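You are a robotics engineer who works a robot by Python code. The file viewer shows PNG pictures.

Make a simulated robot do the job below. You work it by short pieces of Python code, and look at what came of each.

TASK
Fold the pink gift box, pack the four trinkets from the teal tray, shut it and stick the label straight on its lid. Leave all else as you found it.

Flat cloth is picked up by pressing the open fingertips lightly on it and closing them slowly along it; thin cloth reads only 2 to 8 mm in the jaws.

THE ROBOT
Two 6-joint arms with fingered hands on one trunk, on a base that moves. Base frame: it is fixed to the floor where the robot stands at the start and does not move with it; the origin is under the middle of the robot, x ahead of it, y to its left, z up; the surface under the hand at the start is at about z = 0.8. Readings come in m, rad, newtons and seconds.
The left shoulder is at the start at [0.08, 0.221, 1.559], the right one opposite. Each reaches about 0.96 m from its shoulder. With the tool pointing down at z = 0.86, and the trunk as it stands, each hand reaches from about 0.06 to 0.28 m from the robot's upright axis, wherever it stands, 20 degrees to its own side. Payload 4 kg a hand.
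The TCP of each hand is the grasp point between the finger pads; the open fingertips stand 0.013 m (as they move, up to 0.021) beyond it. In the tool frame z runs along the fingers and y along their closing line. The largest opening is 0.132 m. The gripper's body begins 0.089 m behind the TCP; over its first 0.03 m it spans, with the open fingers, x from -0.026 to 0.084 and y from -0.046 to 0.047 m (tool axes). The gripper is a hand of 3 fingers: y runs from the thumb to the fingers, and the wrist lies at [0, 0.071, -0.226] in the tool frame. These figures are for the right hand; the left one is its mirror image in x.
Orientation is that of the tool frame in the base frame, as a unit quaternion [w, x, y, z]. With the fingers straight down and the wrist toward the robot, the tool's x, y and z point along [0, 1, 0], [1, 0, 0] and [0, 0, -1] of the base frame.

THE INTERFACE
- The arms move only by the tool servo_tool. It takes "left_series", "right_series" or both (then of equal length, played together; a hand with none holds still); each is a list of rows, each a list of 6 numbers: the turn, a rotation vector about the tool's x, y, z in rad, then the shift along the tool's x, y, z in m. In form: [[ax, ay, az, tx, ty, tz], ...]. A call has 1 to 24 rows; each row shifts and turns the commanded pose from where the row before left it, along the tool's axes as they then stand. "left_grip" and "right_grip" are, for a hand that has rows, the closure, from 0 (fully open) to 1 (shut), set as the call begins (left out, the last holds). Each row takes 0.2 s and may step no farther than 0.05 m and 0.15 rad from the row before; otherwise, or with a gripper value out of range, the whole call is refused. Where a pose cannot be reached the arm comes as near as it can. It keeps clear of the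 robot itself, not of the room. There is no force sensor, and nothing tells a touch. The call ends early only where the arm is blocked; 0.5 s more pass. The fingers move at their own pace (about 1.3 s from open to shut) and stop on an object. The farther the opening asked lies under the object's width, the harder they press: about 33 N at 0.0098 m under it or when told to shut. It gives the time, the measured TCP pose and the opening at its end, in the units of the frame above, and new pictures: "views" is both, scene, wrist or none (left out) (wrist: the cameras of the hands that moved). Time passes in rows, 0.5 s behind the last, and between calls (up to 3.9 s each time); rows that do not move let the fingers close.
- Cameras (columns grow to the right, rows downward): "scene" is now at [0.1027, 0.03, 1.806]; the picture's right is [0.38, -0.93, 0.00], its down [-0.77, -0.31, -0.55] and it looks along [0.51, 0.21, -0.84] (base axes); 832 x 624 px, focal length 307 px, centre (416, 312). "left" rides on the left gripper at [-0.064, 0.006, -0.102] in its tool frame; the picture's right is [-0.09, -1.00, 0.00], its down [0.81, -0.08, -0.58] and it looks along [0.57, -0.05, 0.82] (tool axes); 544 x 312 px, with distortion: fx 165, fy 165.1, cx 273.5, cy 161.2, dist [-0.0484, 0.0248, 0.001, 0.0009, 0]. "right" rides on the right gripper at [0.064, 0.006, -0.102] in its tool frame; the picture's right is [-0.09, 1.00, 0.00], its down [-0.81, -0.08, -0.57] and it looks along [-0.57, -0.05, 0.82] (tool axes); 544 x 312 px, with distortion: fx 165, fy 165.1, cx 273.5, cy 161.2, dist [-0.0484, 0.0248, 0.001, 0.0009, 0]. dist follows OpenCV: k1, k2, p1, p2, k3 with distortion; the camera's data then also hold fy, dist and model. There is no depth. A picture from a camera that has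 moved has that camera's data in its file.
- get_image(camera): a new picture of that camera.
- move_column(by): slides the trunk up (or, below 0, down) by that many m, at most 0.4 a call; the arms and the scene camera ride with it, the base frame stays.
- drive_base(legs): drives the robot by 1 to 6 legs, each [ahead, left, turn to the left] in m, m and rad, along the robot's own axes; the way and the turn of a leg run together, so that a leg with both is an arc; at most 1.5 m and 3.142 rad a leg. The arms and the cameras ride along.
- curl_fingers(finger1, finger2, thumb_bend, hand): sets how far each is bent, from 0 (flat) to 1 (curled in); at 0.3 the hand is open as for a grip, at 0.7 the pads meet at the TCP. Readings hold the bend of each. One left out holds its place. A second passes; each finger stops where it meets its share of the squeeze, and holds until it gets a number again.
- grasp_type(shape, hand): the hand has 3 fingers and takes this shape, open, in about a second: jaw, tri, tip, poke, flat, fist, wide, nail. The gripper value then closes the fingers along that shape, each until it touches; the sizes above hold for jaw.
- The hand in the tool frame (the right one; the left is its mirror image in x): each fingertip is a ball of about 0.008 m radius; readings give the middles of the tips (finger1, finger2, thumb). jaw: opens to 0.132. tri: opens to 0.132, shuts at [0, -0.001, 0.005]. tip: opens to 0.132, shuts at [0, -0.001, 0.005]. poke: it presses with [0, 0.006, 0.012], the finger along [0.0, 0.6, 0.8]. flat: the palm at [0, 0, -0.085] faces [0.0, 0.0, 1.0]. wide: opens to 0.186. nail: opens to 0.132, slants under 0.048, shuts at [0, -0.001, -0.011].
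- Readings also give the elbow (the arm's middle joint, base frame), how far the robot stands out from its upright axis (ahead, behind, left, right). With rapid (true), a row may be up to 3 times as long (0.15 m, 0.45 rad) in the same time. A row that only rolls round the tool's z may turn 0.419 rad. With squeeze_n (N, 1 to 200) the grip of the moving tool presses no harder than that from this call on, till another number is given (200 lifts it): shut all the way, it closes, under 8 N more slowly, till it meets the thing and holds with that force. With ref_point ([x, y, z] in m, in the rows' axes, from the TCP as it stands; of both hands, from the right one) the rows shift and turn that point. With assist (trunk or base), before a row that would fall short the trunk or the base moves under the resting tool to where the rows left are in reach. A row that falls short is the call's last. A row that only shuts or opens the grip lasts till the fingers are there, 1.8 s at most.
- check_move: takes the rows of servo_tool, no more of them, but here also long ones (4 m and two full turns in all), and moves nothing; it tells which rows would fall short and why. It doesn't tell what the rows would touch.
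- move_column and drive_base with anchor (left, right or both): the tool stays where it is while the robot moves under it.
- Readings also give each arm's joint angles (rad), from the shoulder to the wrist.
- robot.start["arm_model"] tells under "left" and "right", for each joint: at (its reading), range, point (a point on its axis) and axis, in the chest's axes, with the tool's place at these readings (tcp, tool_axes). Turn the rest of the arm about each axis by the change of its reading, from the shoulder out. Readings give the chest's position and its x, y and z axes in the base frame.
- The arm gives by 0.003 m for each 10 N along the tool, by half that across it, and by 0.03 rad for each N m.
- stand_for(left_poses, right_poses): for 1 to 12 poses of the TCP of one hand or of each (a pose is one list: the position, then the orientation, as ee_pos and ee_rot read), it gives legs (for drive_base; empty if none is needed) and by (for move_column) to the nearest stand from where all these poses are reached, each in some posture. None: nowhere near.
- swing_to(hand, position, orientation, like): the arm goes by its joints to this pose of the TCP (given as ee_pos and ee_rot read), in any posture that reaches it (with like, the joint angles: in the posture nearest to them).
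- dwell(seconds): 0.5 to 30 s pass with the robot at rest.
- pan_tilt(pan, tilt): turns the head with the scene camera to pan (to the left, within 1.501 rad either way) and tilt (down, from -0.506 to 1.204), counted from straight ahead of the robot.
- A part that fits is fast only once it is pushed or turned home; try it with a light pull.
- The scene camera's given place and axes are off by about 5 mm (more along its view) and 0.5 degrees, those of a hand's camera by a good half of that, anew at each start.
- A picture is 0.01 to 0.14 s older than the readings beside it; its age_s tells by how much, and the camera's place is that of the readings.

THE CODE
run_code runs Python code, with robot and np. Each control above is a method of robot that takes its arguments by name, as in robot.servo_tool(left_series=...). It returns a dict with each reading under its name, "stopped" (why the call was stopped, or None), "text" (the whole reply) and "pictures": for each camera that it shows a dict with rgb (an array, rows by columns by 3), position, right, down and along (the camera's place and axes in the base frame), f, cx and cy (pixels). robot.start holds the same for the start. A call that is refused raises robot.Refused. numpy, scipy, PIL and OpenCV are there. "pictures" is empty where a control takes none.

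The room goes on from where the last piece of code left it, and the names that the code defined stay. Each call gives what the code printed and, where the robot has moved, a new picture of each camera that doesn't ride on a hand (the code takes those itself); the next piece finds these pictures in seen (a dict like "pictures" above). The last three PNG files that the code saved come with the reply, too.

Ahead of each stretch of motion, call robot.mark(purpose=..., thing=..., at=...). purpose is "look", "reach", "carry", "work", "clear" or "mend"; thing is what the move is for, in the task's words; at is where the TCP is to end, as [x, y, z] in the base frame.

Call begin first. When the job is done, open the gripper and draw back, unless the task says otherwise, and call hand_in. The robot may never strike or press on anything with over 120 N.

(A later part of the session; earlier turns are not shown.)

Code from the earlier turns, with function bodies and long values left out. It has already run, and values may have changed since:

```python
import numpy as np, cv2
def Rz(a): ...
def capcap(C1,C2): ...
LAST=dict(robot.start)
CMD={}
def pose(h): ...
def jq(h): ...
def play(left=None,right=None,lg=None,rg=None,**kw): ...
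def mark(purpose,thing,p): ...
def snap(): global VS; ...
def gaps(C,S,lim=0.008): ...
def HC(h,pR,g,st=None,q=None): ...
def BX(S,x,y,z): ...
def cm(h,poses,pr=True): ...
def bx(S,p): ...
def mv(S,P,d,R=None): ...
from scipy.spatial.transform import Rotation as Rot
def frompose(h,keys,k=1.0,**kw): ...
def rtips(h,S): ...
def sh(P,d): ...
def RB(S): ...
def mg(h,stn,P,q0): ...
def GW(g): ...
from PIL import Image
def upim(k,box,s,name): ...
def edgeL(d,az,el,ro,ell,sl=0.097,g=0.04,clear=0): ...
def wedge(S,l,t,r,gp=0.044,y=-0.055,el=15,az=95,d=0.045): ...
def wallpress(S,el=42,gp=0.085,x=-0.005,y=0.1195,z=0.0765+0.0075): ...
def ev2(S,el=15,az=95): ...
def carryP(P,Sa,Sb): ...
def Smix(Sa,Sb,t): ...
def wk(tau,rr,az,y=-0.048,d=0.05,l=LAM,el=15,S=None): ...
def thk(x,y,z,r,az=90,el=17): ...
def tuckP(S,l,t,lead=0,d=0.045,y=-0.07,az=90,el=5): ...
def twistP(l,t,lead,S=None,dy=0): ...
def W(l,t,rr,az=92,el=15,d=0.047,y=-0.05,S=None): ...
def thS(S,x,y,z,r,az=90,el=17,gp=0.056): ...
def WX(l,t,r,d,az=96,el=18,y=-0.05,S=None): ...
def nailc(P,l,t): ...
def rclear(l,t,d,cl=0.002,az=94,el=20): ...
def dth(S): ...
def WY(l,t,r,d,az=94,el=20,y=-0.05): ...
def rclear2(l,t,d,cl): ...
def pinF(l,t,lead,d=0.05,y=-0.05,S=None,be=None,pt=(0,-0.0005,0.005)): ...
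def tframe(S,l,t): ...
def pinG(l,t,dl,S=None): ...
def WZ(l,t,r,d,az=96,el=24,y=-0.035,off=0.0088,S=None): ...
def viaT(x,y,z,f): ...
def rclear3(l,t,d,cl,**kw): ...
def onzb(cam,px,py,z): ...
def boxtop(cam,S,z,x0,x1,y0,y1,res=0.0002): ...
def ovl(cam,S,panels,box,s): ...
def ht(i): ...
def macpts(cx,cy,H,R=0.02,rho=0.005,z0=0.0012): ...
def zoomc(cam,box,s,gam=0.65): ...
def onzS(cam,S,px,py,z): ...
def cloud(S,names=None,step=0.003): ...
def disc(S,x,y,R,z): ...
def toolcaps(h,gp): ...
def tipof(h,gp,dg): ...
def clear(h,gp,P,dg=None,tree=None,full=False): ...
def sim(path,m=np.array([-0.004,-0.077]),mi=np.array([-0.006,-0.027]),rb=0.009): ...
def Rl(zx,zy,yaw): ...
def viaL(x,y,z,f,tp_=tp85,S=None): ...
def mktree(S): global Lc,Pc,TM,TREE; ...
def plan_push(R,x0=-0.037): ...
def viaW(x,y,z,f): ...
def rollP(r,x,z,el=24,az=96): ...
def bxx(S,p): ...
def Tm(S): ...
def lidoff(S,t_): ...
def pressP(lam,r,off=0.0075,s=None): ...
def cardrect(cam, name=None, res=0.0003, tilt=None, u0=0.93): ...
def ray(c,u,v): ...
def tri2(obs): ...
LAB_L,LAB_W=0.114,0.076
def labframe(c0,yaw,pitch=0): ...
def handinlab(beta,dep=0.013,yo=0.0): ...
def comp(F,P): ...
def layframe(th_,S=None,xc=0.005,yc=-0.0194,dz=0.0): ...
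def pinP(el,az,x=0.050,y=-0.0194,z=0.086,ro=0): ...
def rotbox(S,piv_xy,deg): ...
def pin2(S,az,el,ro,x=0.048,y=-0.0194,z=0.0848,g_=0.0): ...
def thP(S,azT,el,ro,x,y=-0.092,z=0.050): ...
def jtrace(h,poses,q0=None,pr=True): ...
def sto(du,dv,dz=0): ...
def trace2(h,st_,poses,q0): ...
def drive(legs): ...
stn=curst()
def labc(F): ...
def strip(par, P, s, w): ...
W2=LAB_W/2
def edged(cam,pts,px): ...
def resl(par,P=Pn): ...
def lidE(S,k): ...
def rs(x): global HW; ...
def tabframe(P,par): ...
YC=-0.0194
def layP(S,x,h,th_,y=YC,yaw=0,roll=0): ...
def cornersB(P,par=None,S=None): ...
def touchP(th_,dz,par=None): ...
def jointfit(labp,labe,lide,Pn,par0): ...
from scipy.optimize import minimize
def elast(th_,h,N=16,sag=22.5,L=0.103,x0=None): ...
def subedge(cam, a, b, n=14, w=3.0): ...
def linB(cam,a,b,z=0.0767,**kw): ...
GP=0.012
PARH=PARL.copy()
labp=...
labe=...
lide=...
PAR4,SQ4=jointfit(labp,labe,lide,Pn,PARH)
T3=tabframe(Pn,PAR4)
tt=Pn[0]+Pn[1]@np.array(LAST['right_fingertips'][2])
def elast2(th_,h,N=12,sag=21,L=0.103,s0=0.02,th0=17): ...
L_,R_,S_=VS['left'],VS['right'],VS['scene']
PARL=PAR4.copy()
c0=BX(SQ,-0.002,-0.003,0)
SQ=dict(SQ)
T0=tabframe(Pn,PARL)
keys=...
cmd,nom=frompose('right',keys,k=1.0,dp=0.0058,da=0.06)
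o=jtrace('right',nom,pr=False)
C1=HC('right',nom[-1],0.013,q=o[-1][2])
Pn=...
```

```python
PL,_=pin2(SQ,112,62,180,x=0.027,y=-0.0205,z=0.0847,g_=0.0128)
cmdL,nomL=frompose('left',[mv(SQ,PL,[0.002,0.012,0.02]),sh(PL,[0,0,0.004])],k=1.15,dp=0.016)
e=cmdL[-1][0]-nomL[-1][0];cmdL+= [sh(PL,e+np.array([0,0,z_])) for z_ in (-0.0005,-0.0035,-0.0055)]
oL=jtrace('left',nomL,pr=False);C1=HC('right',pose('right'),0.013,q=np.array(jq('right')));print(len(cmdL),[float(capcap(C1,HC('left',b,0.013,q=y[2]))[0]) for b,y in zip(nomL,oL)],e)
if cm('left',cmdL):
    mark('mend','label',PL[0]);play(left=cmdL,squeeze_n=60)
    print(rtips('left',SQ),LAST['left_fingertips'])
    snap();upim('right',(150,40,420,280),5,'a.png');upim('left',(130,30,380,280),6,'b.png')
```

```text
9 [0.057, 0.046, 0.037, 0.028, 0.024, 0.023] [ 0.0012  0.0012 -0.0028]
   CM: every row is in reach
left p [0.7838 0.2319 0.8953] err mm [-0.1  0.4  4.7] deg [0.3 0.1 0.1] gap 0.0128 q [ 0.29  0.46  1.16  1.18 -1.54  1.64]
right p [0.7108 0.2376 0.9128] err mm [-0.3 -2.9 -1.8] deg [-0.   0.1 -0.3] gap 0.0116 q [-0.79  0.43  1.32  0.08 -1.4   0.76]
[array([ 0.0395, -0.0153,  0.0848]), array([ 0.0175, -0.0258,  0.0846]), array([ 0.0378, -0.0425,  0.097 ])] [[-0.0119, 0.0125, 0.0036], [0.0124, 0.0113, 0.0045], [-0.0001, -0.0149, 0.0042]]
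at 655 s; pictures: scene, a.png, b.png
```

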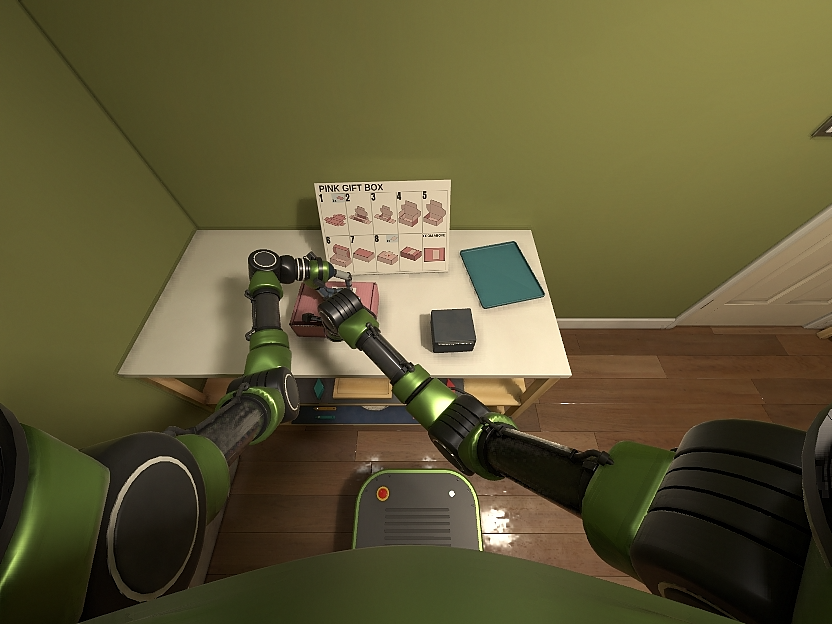

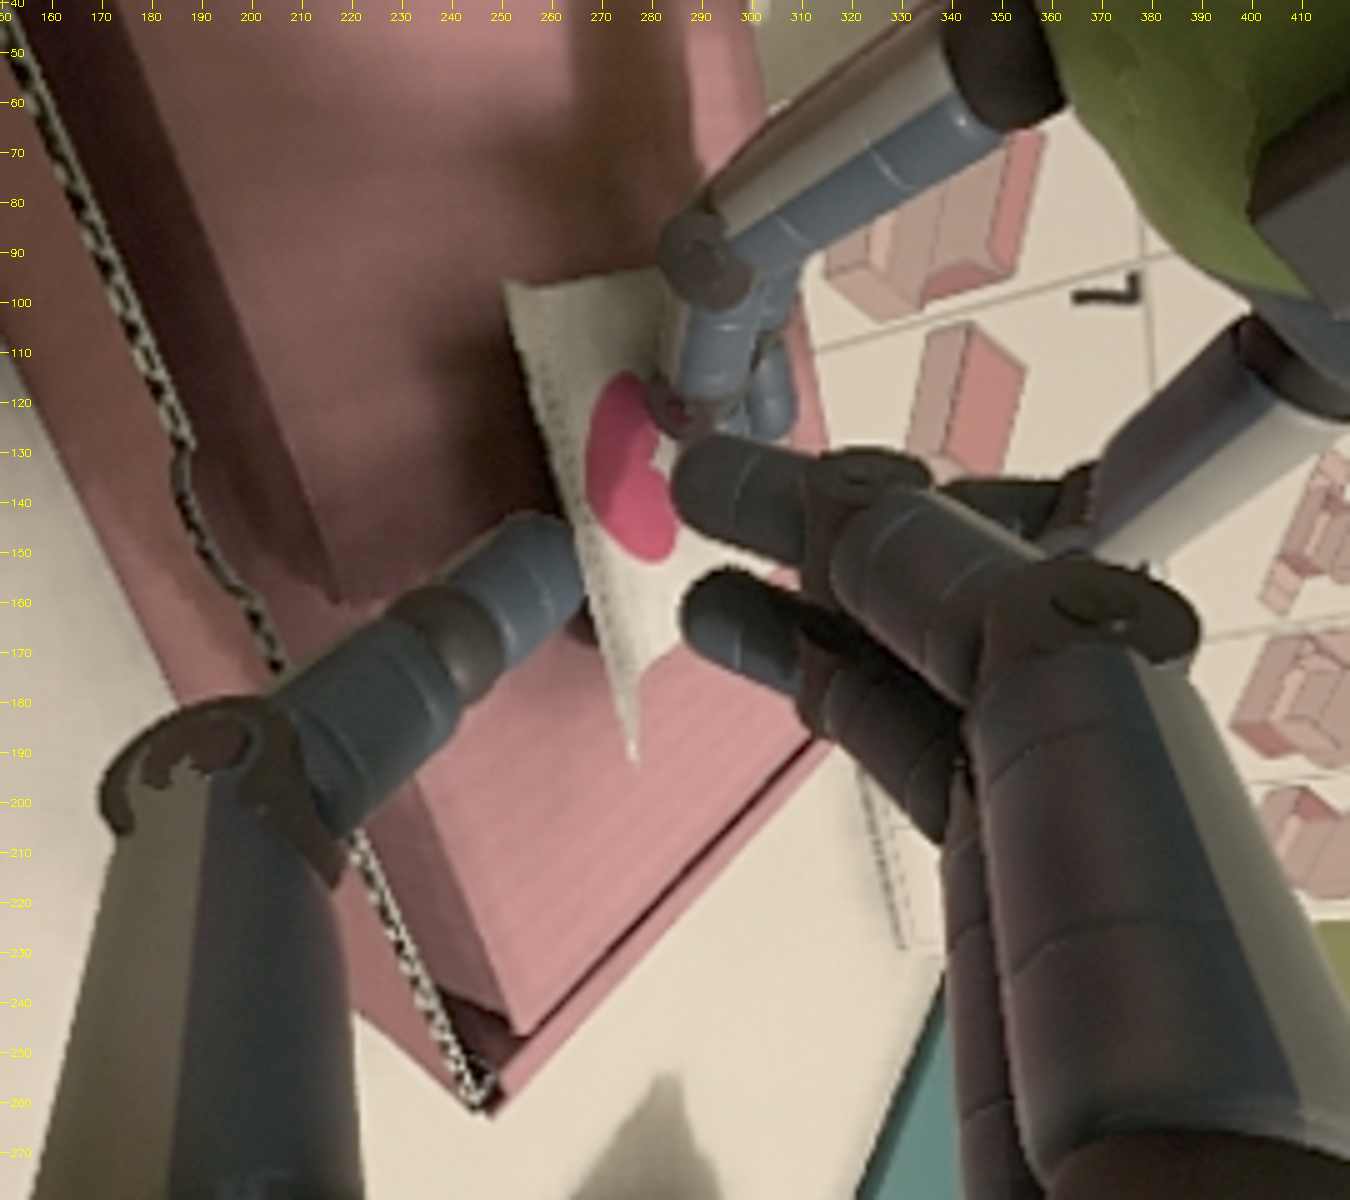

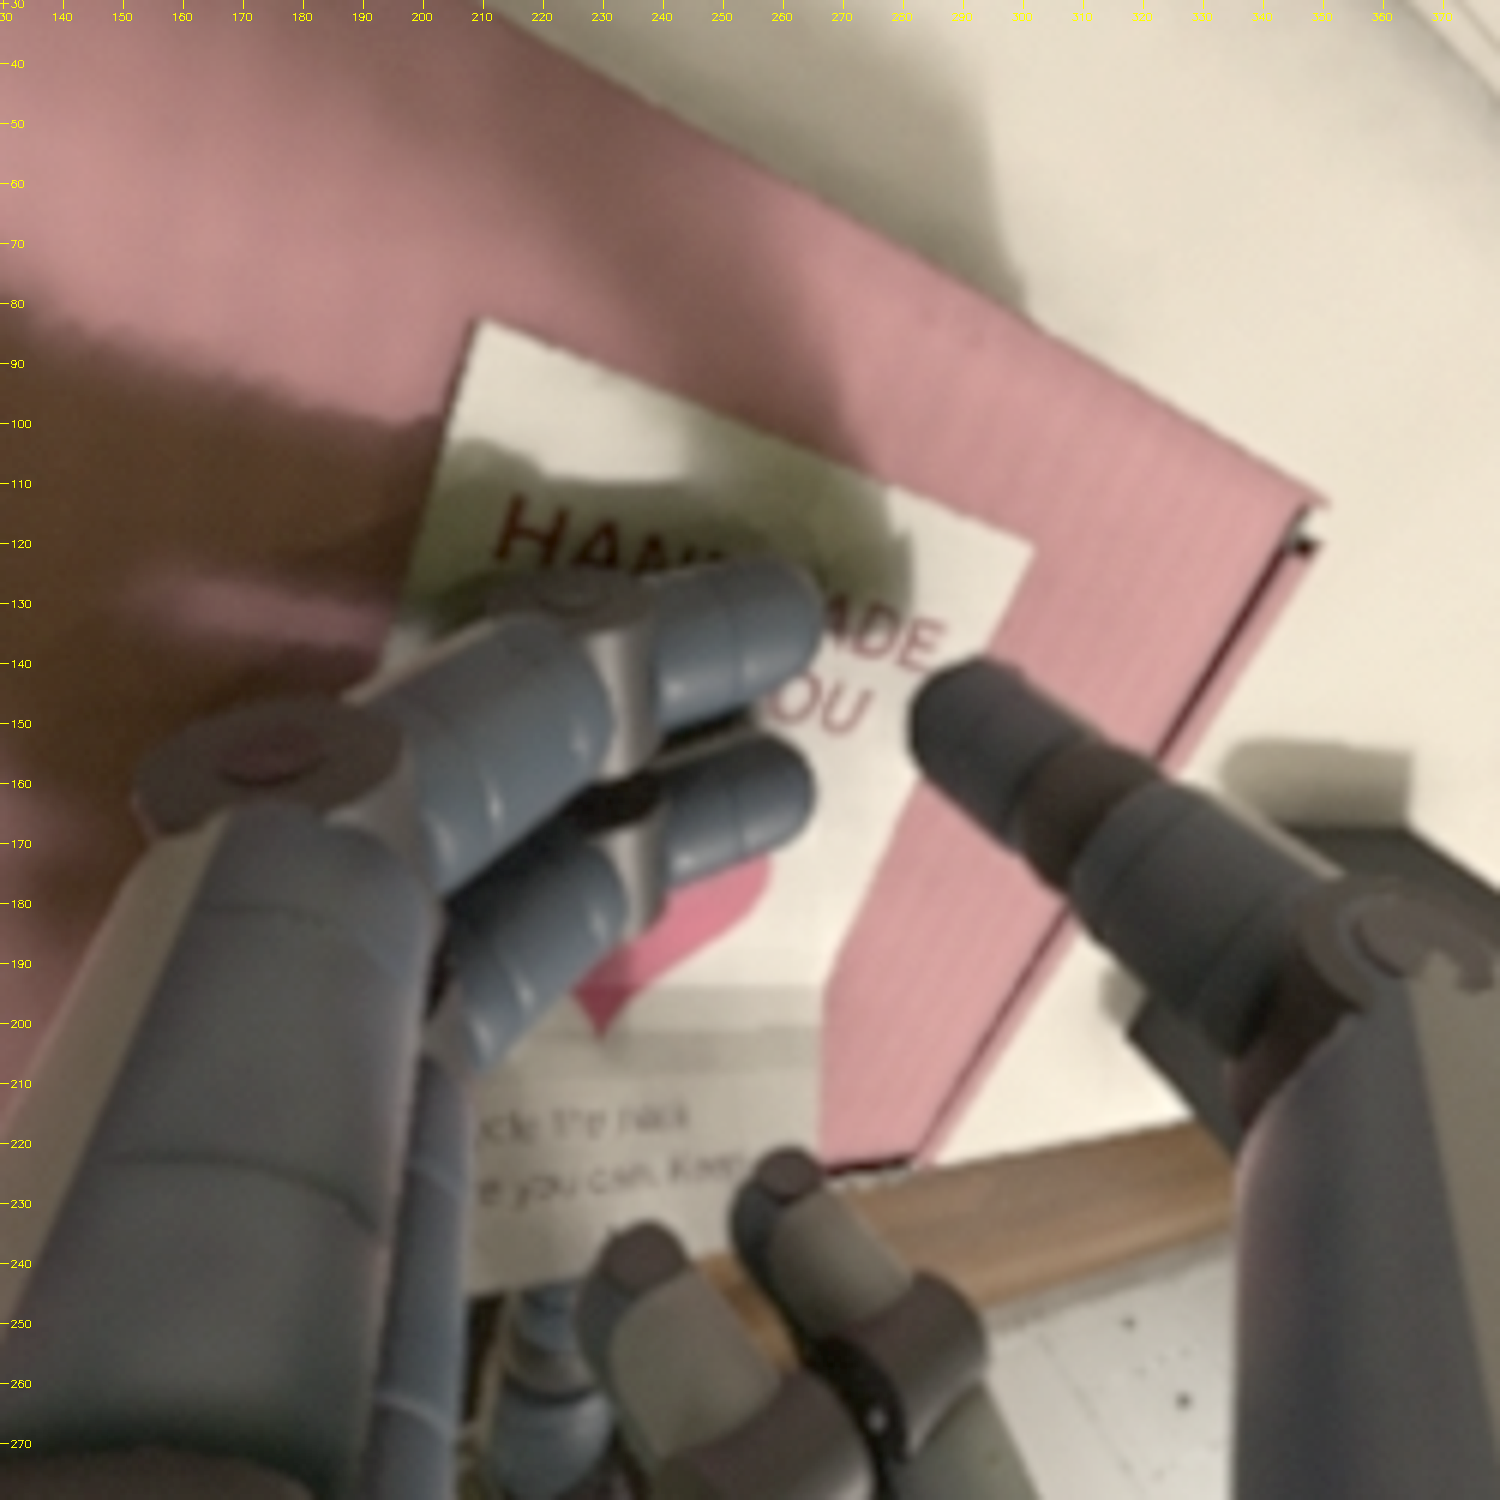

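```python
CL,CR=CMD['left'],CMD['right']
cl=[sh(CL,[0,0,-z_]) for z_ in (0.003,0.0055,0.0055,0.0055,0.0055,0.0055)]
cr=[mv(SQ,CR,[-x_,0,-0.2*x_]) for x_ in (0,0,0.002,0.004,0.006,0.008)]
mark('clear','label',pose('right')[0]+Rz(SQ['yaw'])@np.array([-0.008,0,-0.0016]));play(left=cl,right=cr)
print(rtips('left',SQ),LAST['left_fingertips']);print(rtips('right',SQ),LAST['right_fingertips'])
snap();upim('right',(150,40,420,280),5,'a.png');upim('left',(130,30,380,280),6,'b.png')
```

```text
left p [0.7839 0.2304 0.8968] err mm [-0.  -1.1 11.7] deg [0.3 0.2 0.1] gap 0.0118 q [ 0.29  0.47  1.15  1.18 -1.53  1.63]
right p [0.7021 0.2367 0.9112] err mm [-1.1 -4.3 -1.8] deg [-0.   0.1 -0.2] gap 0.0114 q [-0.8   0.42  1.33  0.08 -1.39  0.77]
[array([ 0.0397, -0.0174,  0.084 ]), array([ 0.0174, -0.0264,  0.0854]), array([ 0.0379, -0.044 ,  0.0985])] [[-0.0118, 0.0131, 0.0059], [0.0122, 0.0125, 0.0047], [-0.0001, -0.0149, 0.0042]]
[array([-0.038 , -0.0172,  0.1201]), array([-0.037 , -0.0394,  0.1131]), array([-0.0563, -0.0234,  0.0958])] [[0.0117, 0.0137, 0.0055], [-0.0116, 0.0128, 0.0047], [0.0004, -0.0152, 0.0044]]
at 658 s; pictures: scene, a.png, b.png
```

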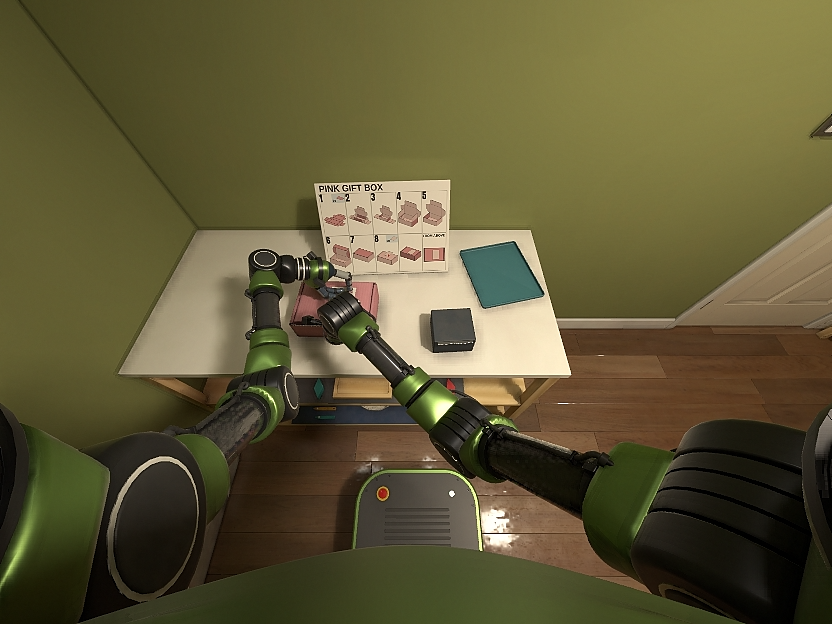

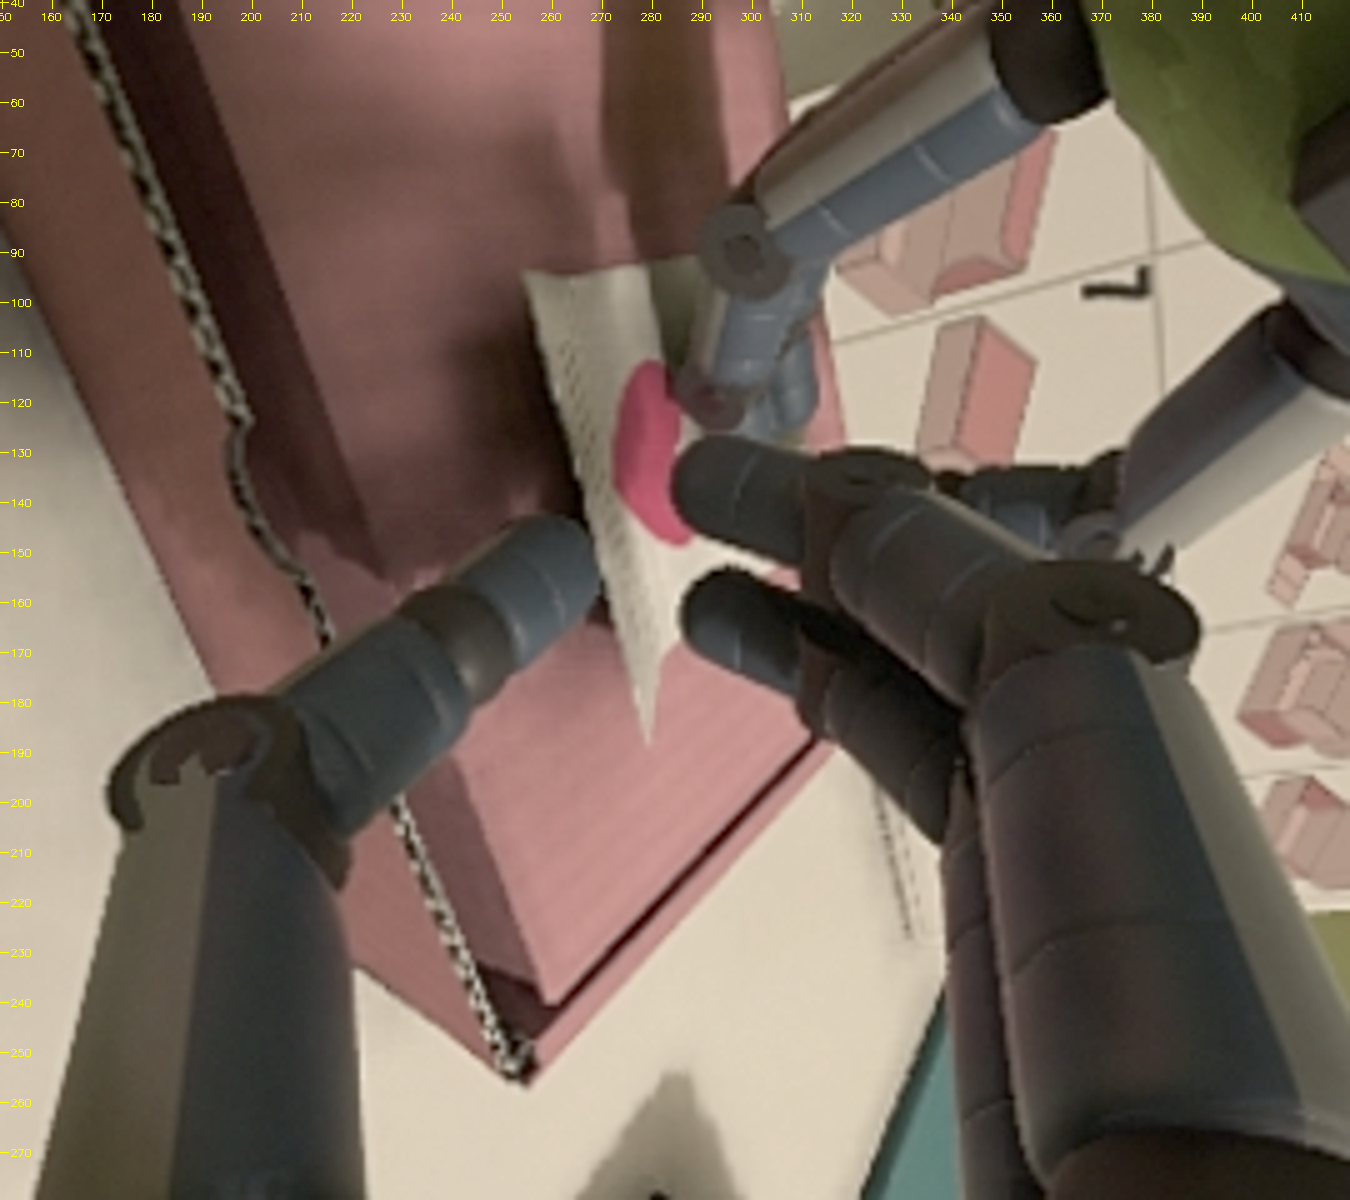

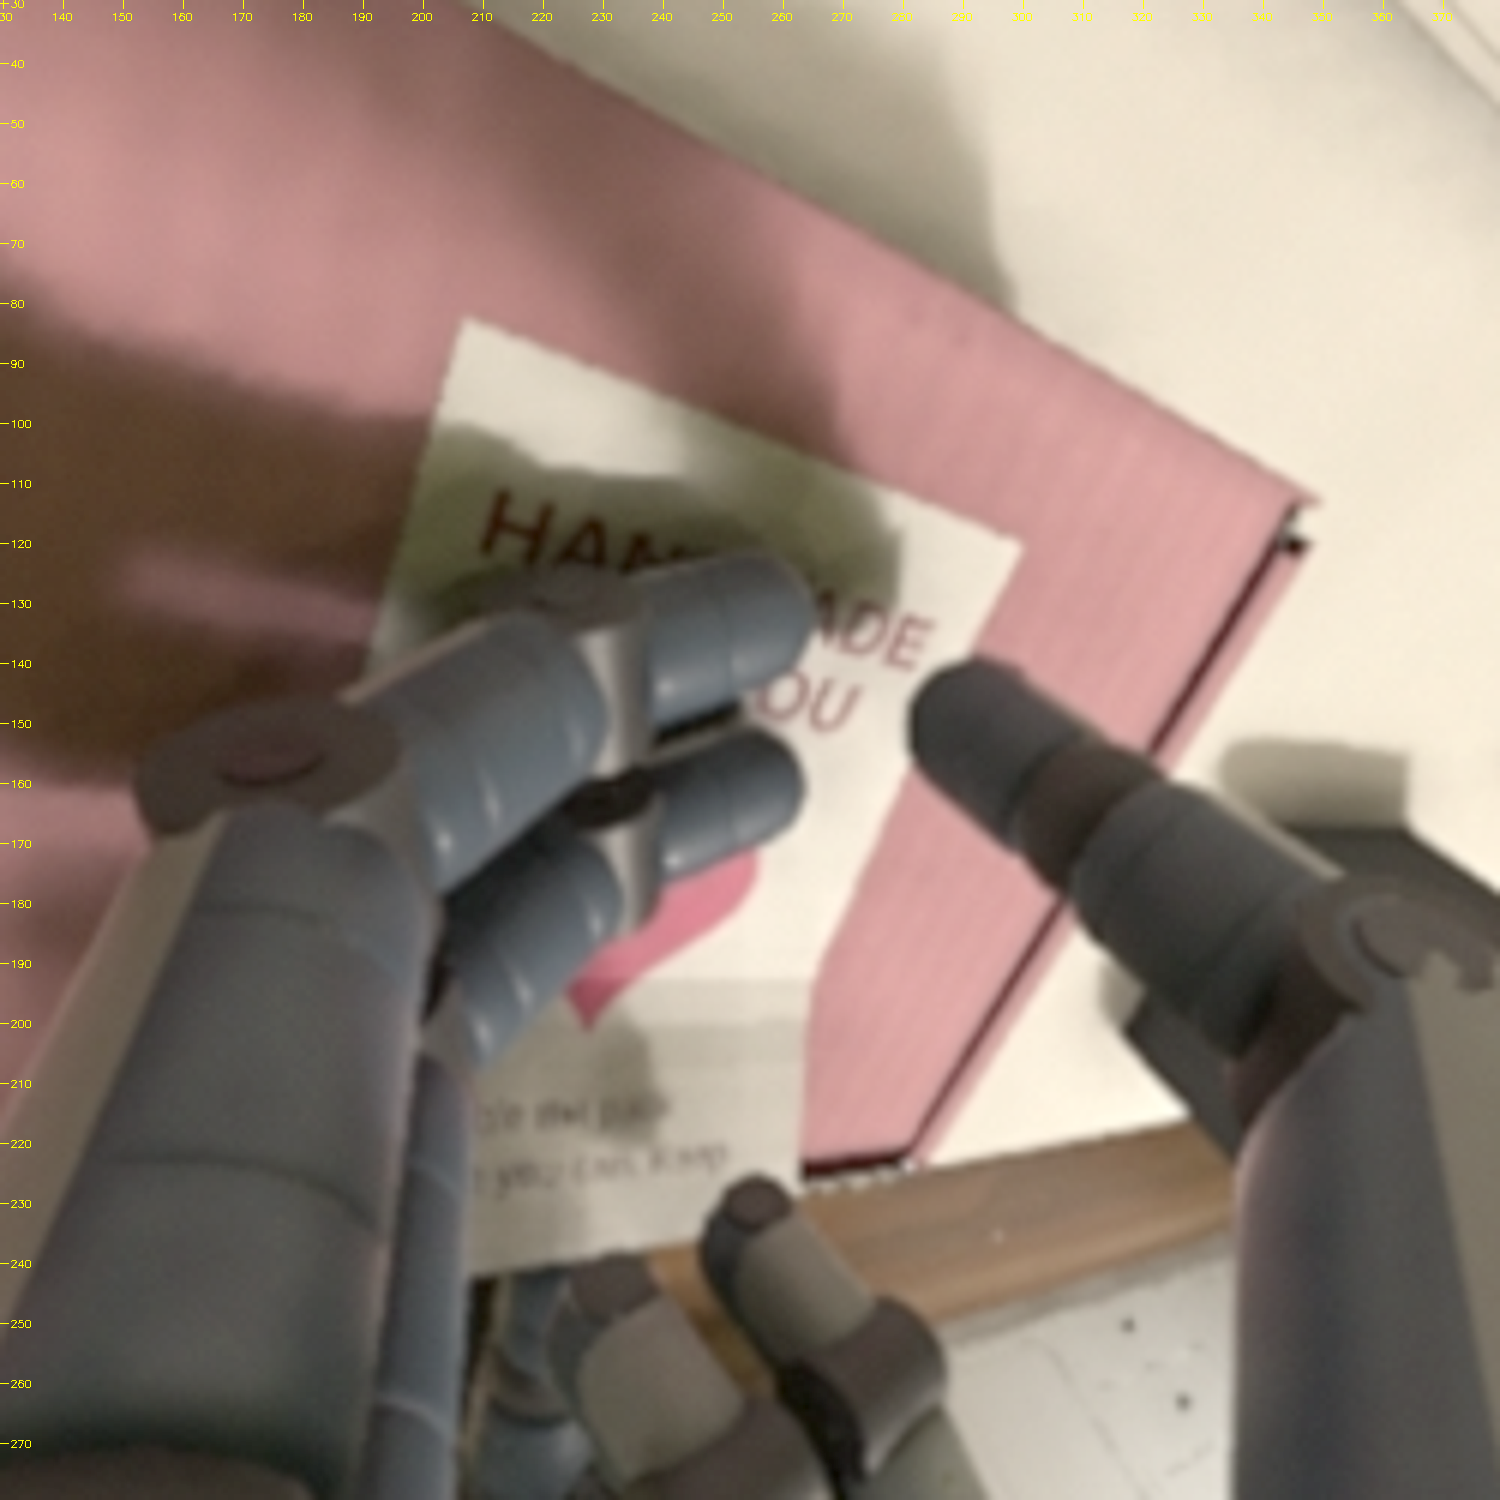

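```python
CR=CMD['right'];cr=[mv(SQ,CR,[-x_,0,0]) for x_ in (0.002,0.005,0.0085,0.012)]
mark('clear','label',pose('right')[0]+Rz(SQ['yaw'])@np.array([-0.012,0,0]));play(right=cr)
print(rtips('left',SQ),LAST['left_fingertips']);print(rtips('right',SQ),LAST['right_fingertips'])
snap();upim('right',(150,40,420,280),5,'a.png');upim('left',(130,30,380,280),6,'b.png')
```

```text
left p [0.7833 0.2291 0.8973] err mm [-0.6 -2.4 12.2] deg [ 0.2  0.  -0. ] gap 0.0129 q [ 0.29  0.47  1.15  1.18 -1.53  1.63]
right p [0.6904 0.236  0.9115] err mm [-0.8 -5.4 -1.5] deg [-0.   0.1 -0.2] gap 0.0114 q [-0.82  0.39  1.37  0.07 -1.4   0.78]
[array([ 0.0382, -0.0171,  0.0848]), array([ 0.0173, -0.0264,  0.0852]), array([ 0.0373, -0.0453,  0.099 ])] [[-0.0115, 0.0146, 0.0047], [0.0114, 0.0137, 0.0048], [-0.0001, -0.0149, 0.0042]]
[array([-0.0497, -0.0183,  0.1204]), array([-0.0487, -0.0405,  0.1134]), array([-0.068 , -0.0245,  0.0961])] [[0.0117, 0.0137, 0.0055], [-0.0116, 0.0128, 0.0047], [0.0004, -0.0152, 0.0044]]
at 659 s; pictures: scene, a.png, b.png
```

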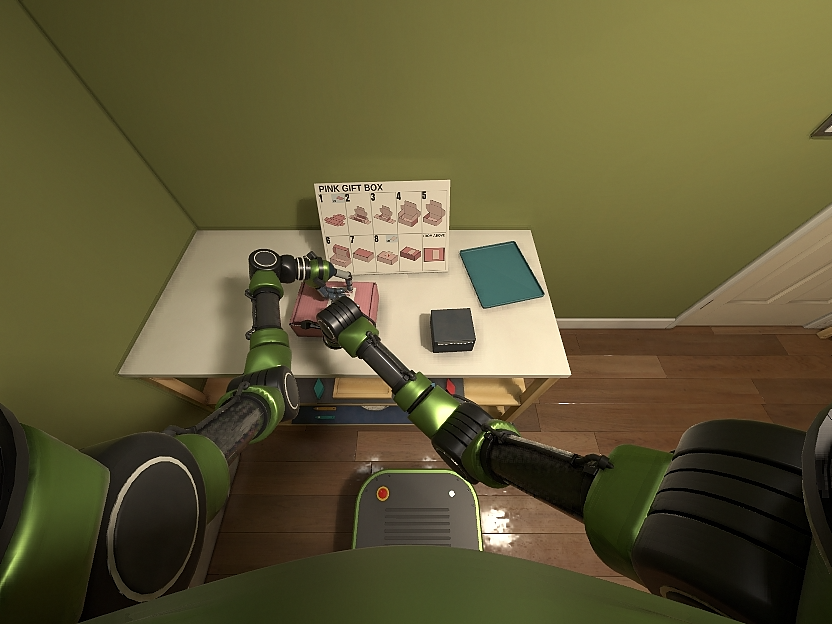

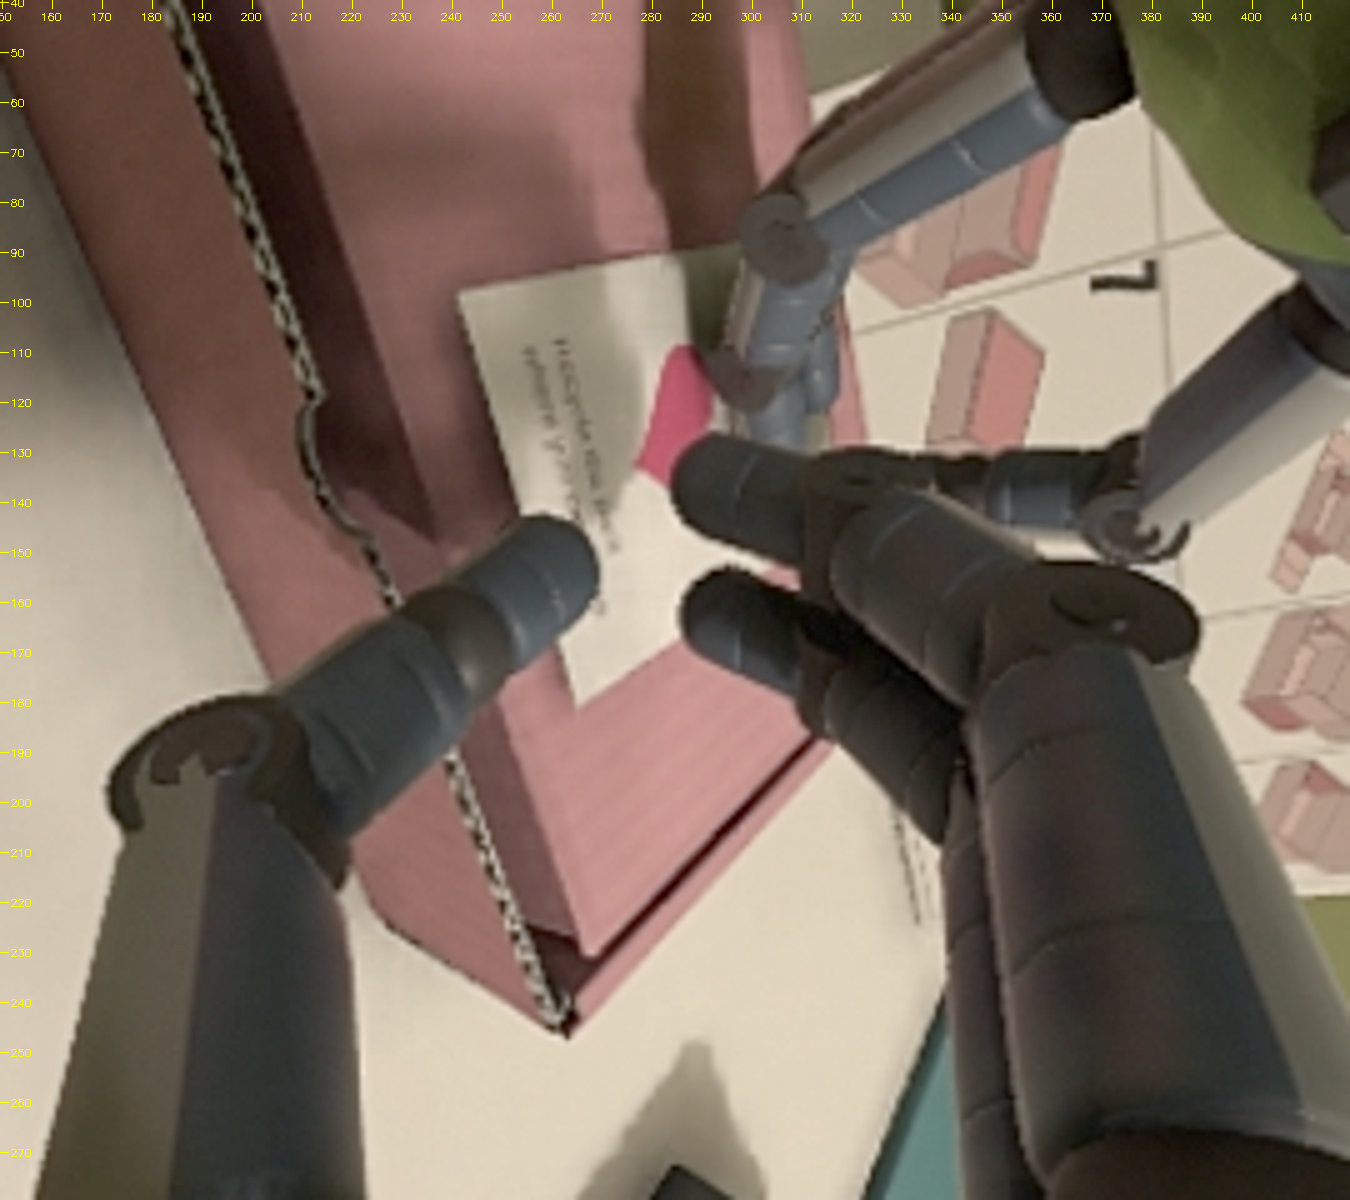

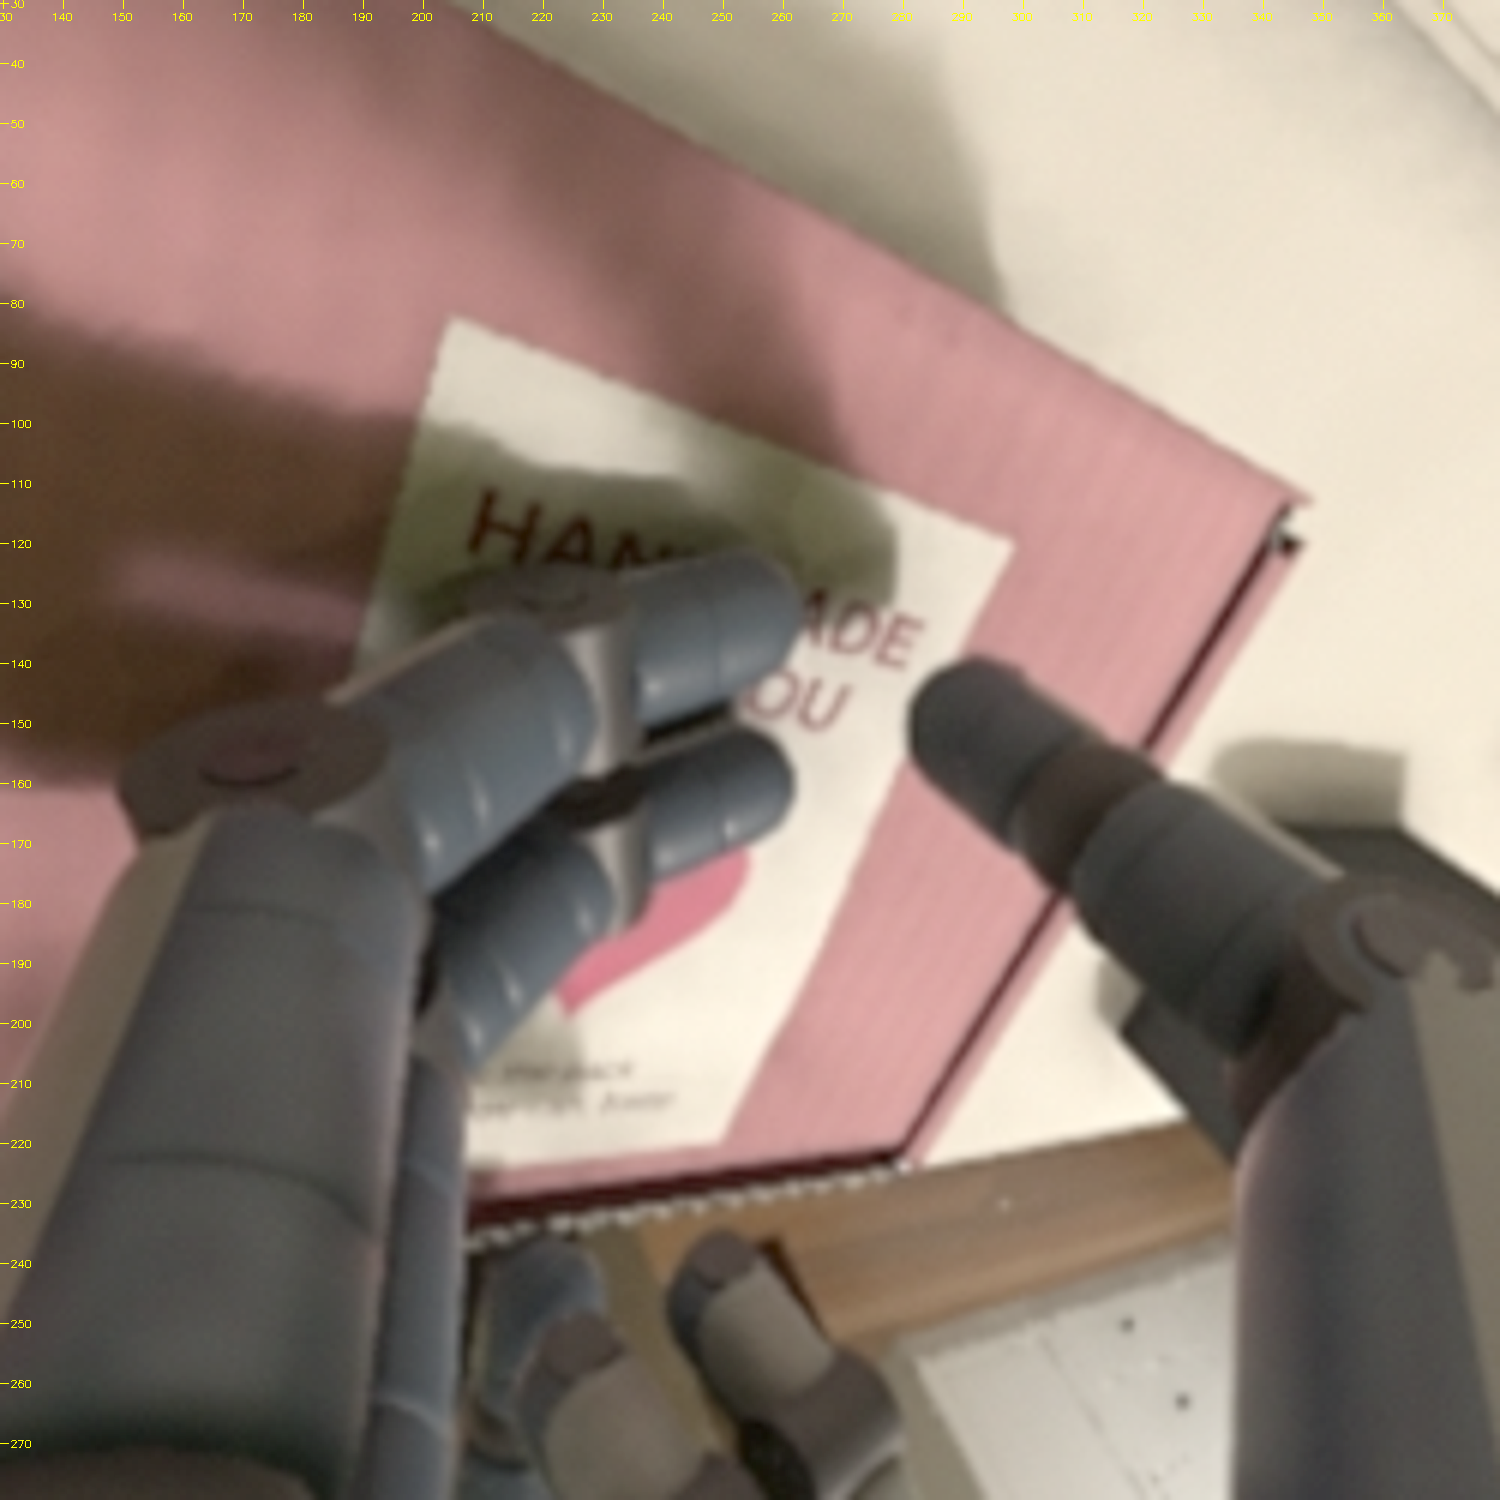

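```python
Pn=pose('right');K1=mv(SQ,Pn,[-0.03,-0.02,0.025]);K3=(np.array([0.585,0.07,0.985]),Pn[1])
cr,nr=frompose('right',[K1,K3],k=0.5,dp=0.034);print(len(cr))
CL=sh(CMD['left'],[0,0,0.0065])
cl=[sh(CMD['left'],[0,0,0.003]),CL]+[mv(SQ,CL,[-x_,0,0]) for x_ in (0.004,0.014,0.026,0.038,0.050,0.059,0.064)]
cr=cr+[cr[-1]]*(len(cl)-len(cr));nr=nr+[nr[-1]]*(len(cl)-len(nr))
o=jtrace('right',nr,pr=False);oL=jtrace('left',cl,pr=False)
print(min(x[0] for x in o),min(x[0] for x in oL),[float(capcap(HC('right',a,0.09,q=x[2]),HC('left',b,0.012,q=y[2]))[0]) for a,x,b,y in zip(nr,o,cl,oL)])
for P,x,g_ in list(zip(nr,o,(0.025,0.045,0.065,0.09)))[:4]: print({k:round(float(v),4) for k,v in gaps(HC('right',P,g_,q=x[2]),SQ,0.012).items()},end=' ')
okk=cm('left',cl) and cm('right',cr)
```

```text
8
0.23941732697019313 0.4046828776377902 [0.032, 0.033, 0.042, 0.058, 0.08, 0.101, 0.123, 0.136, 0.139]
{} {} {} {}    CM: every row is in reach
   CM: every row is in reach
at 659 s; pictures: scene
```

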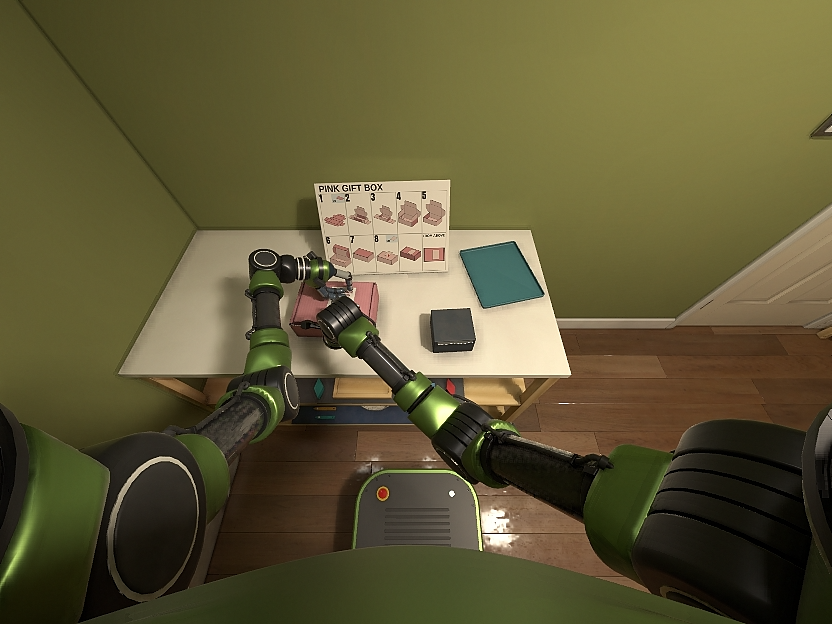

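```python
mark('work','label',pose('left')[0]+Rz(SQ['yaw'])@np.array([-0.064,0,0]));play(left=cl,right=cr,rg=GW(0.09))
print(rtips('left',SQ),LAST['left_fingertips'])
snap();upim('right',(100,0,400,200),5,'a.png');upim('scene',(285,255,395,350),12,'b.png');Image.fromarray(boxtop(VS['left'],SQ,0.0767,-0.12,0.095,-0.135,0.135,res=0.00022)).save('c.png')
```

```text
left p [0.7201 0.2328 0.8979] err mm [ 0.2 -1.6  6.3] deg [ 0.4 -0.1  0.2] gap 0.0129 q [ 0.33  0.28  1.43  1.18 -1.61  1.7 ]
right p [0.5865 0.0699 0.9839] err mm [ 1.1 -2.8 -1.9] deg [-0.   0.1  0. ] gap 0.0905 q [-0.7  -0.06  2.17  0.12 -1.76  0.71]
[array([-0.0247, -0.0158,  0.084 ]), array([-0.0473, -0.0241,  0.0842]), array([-0.0259, -0.0445,  0.0996])] [[-0.012, 0.0155, 0.0059], [0.0121, 0.0161, 0.0053], [-0.0001, -0.0149, 0.0042]]
at 661 s; pictures: scene, a.png, b.png, c.png
```

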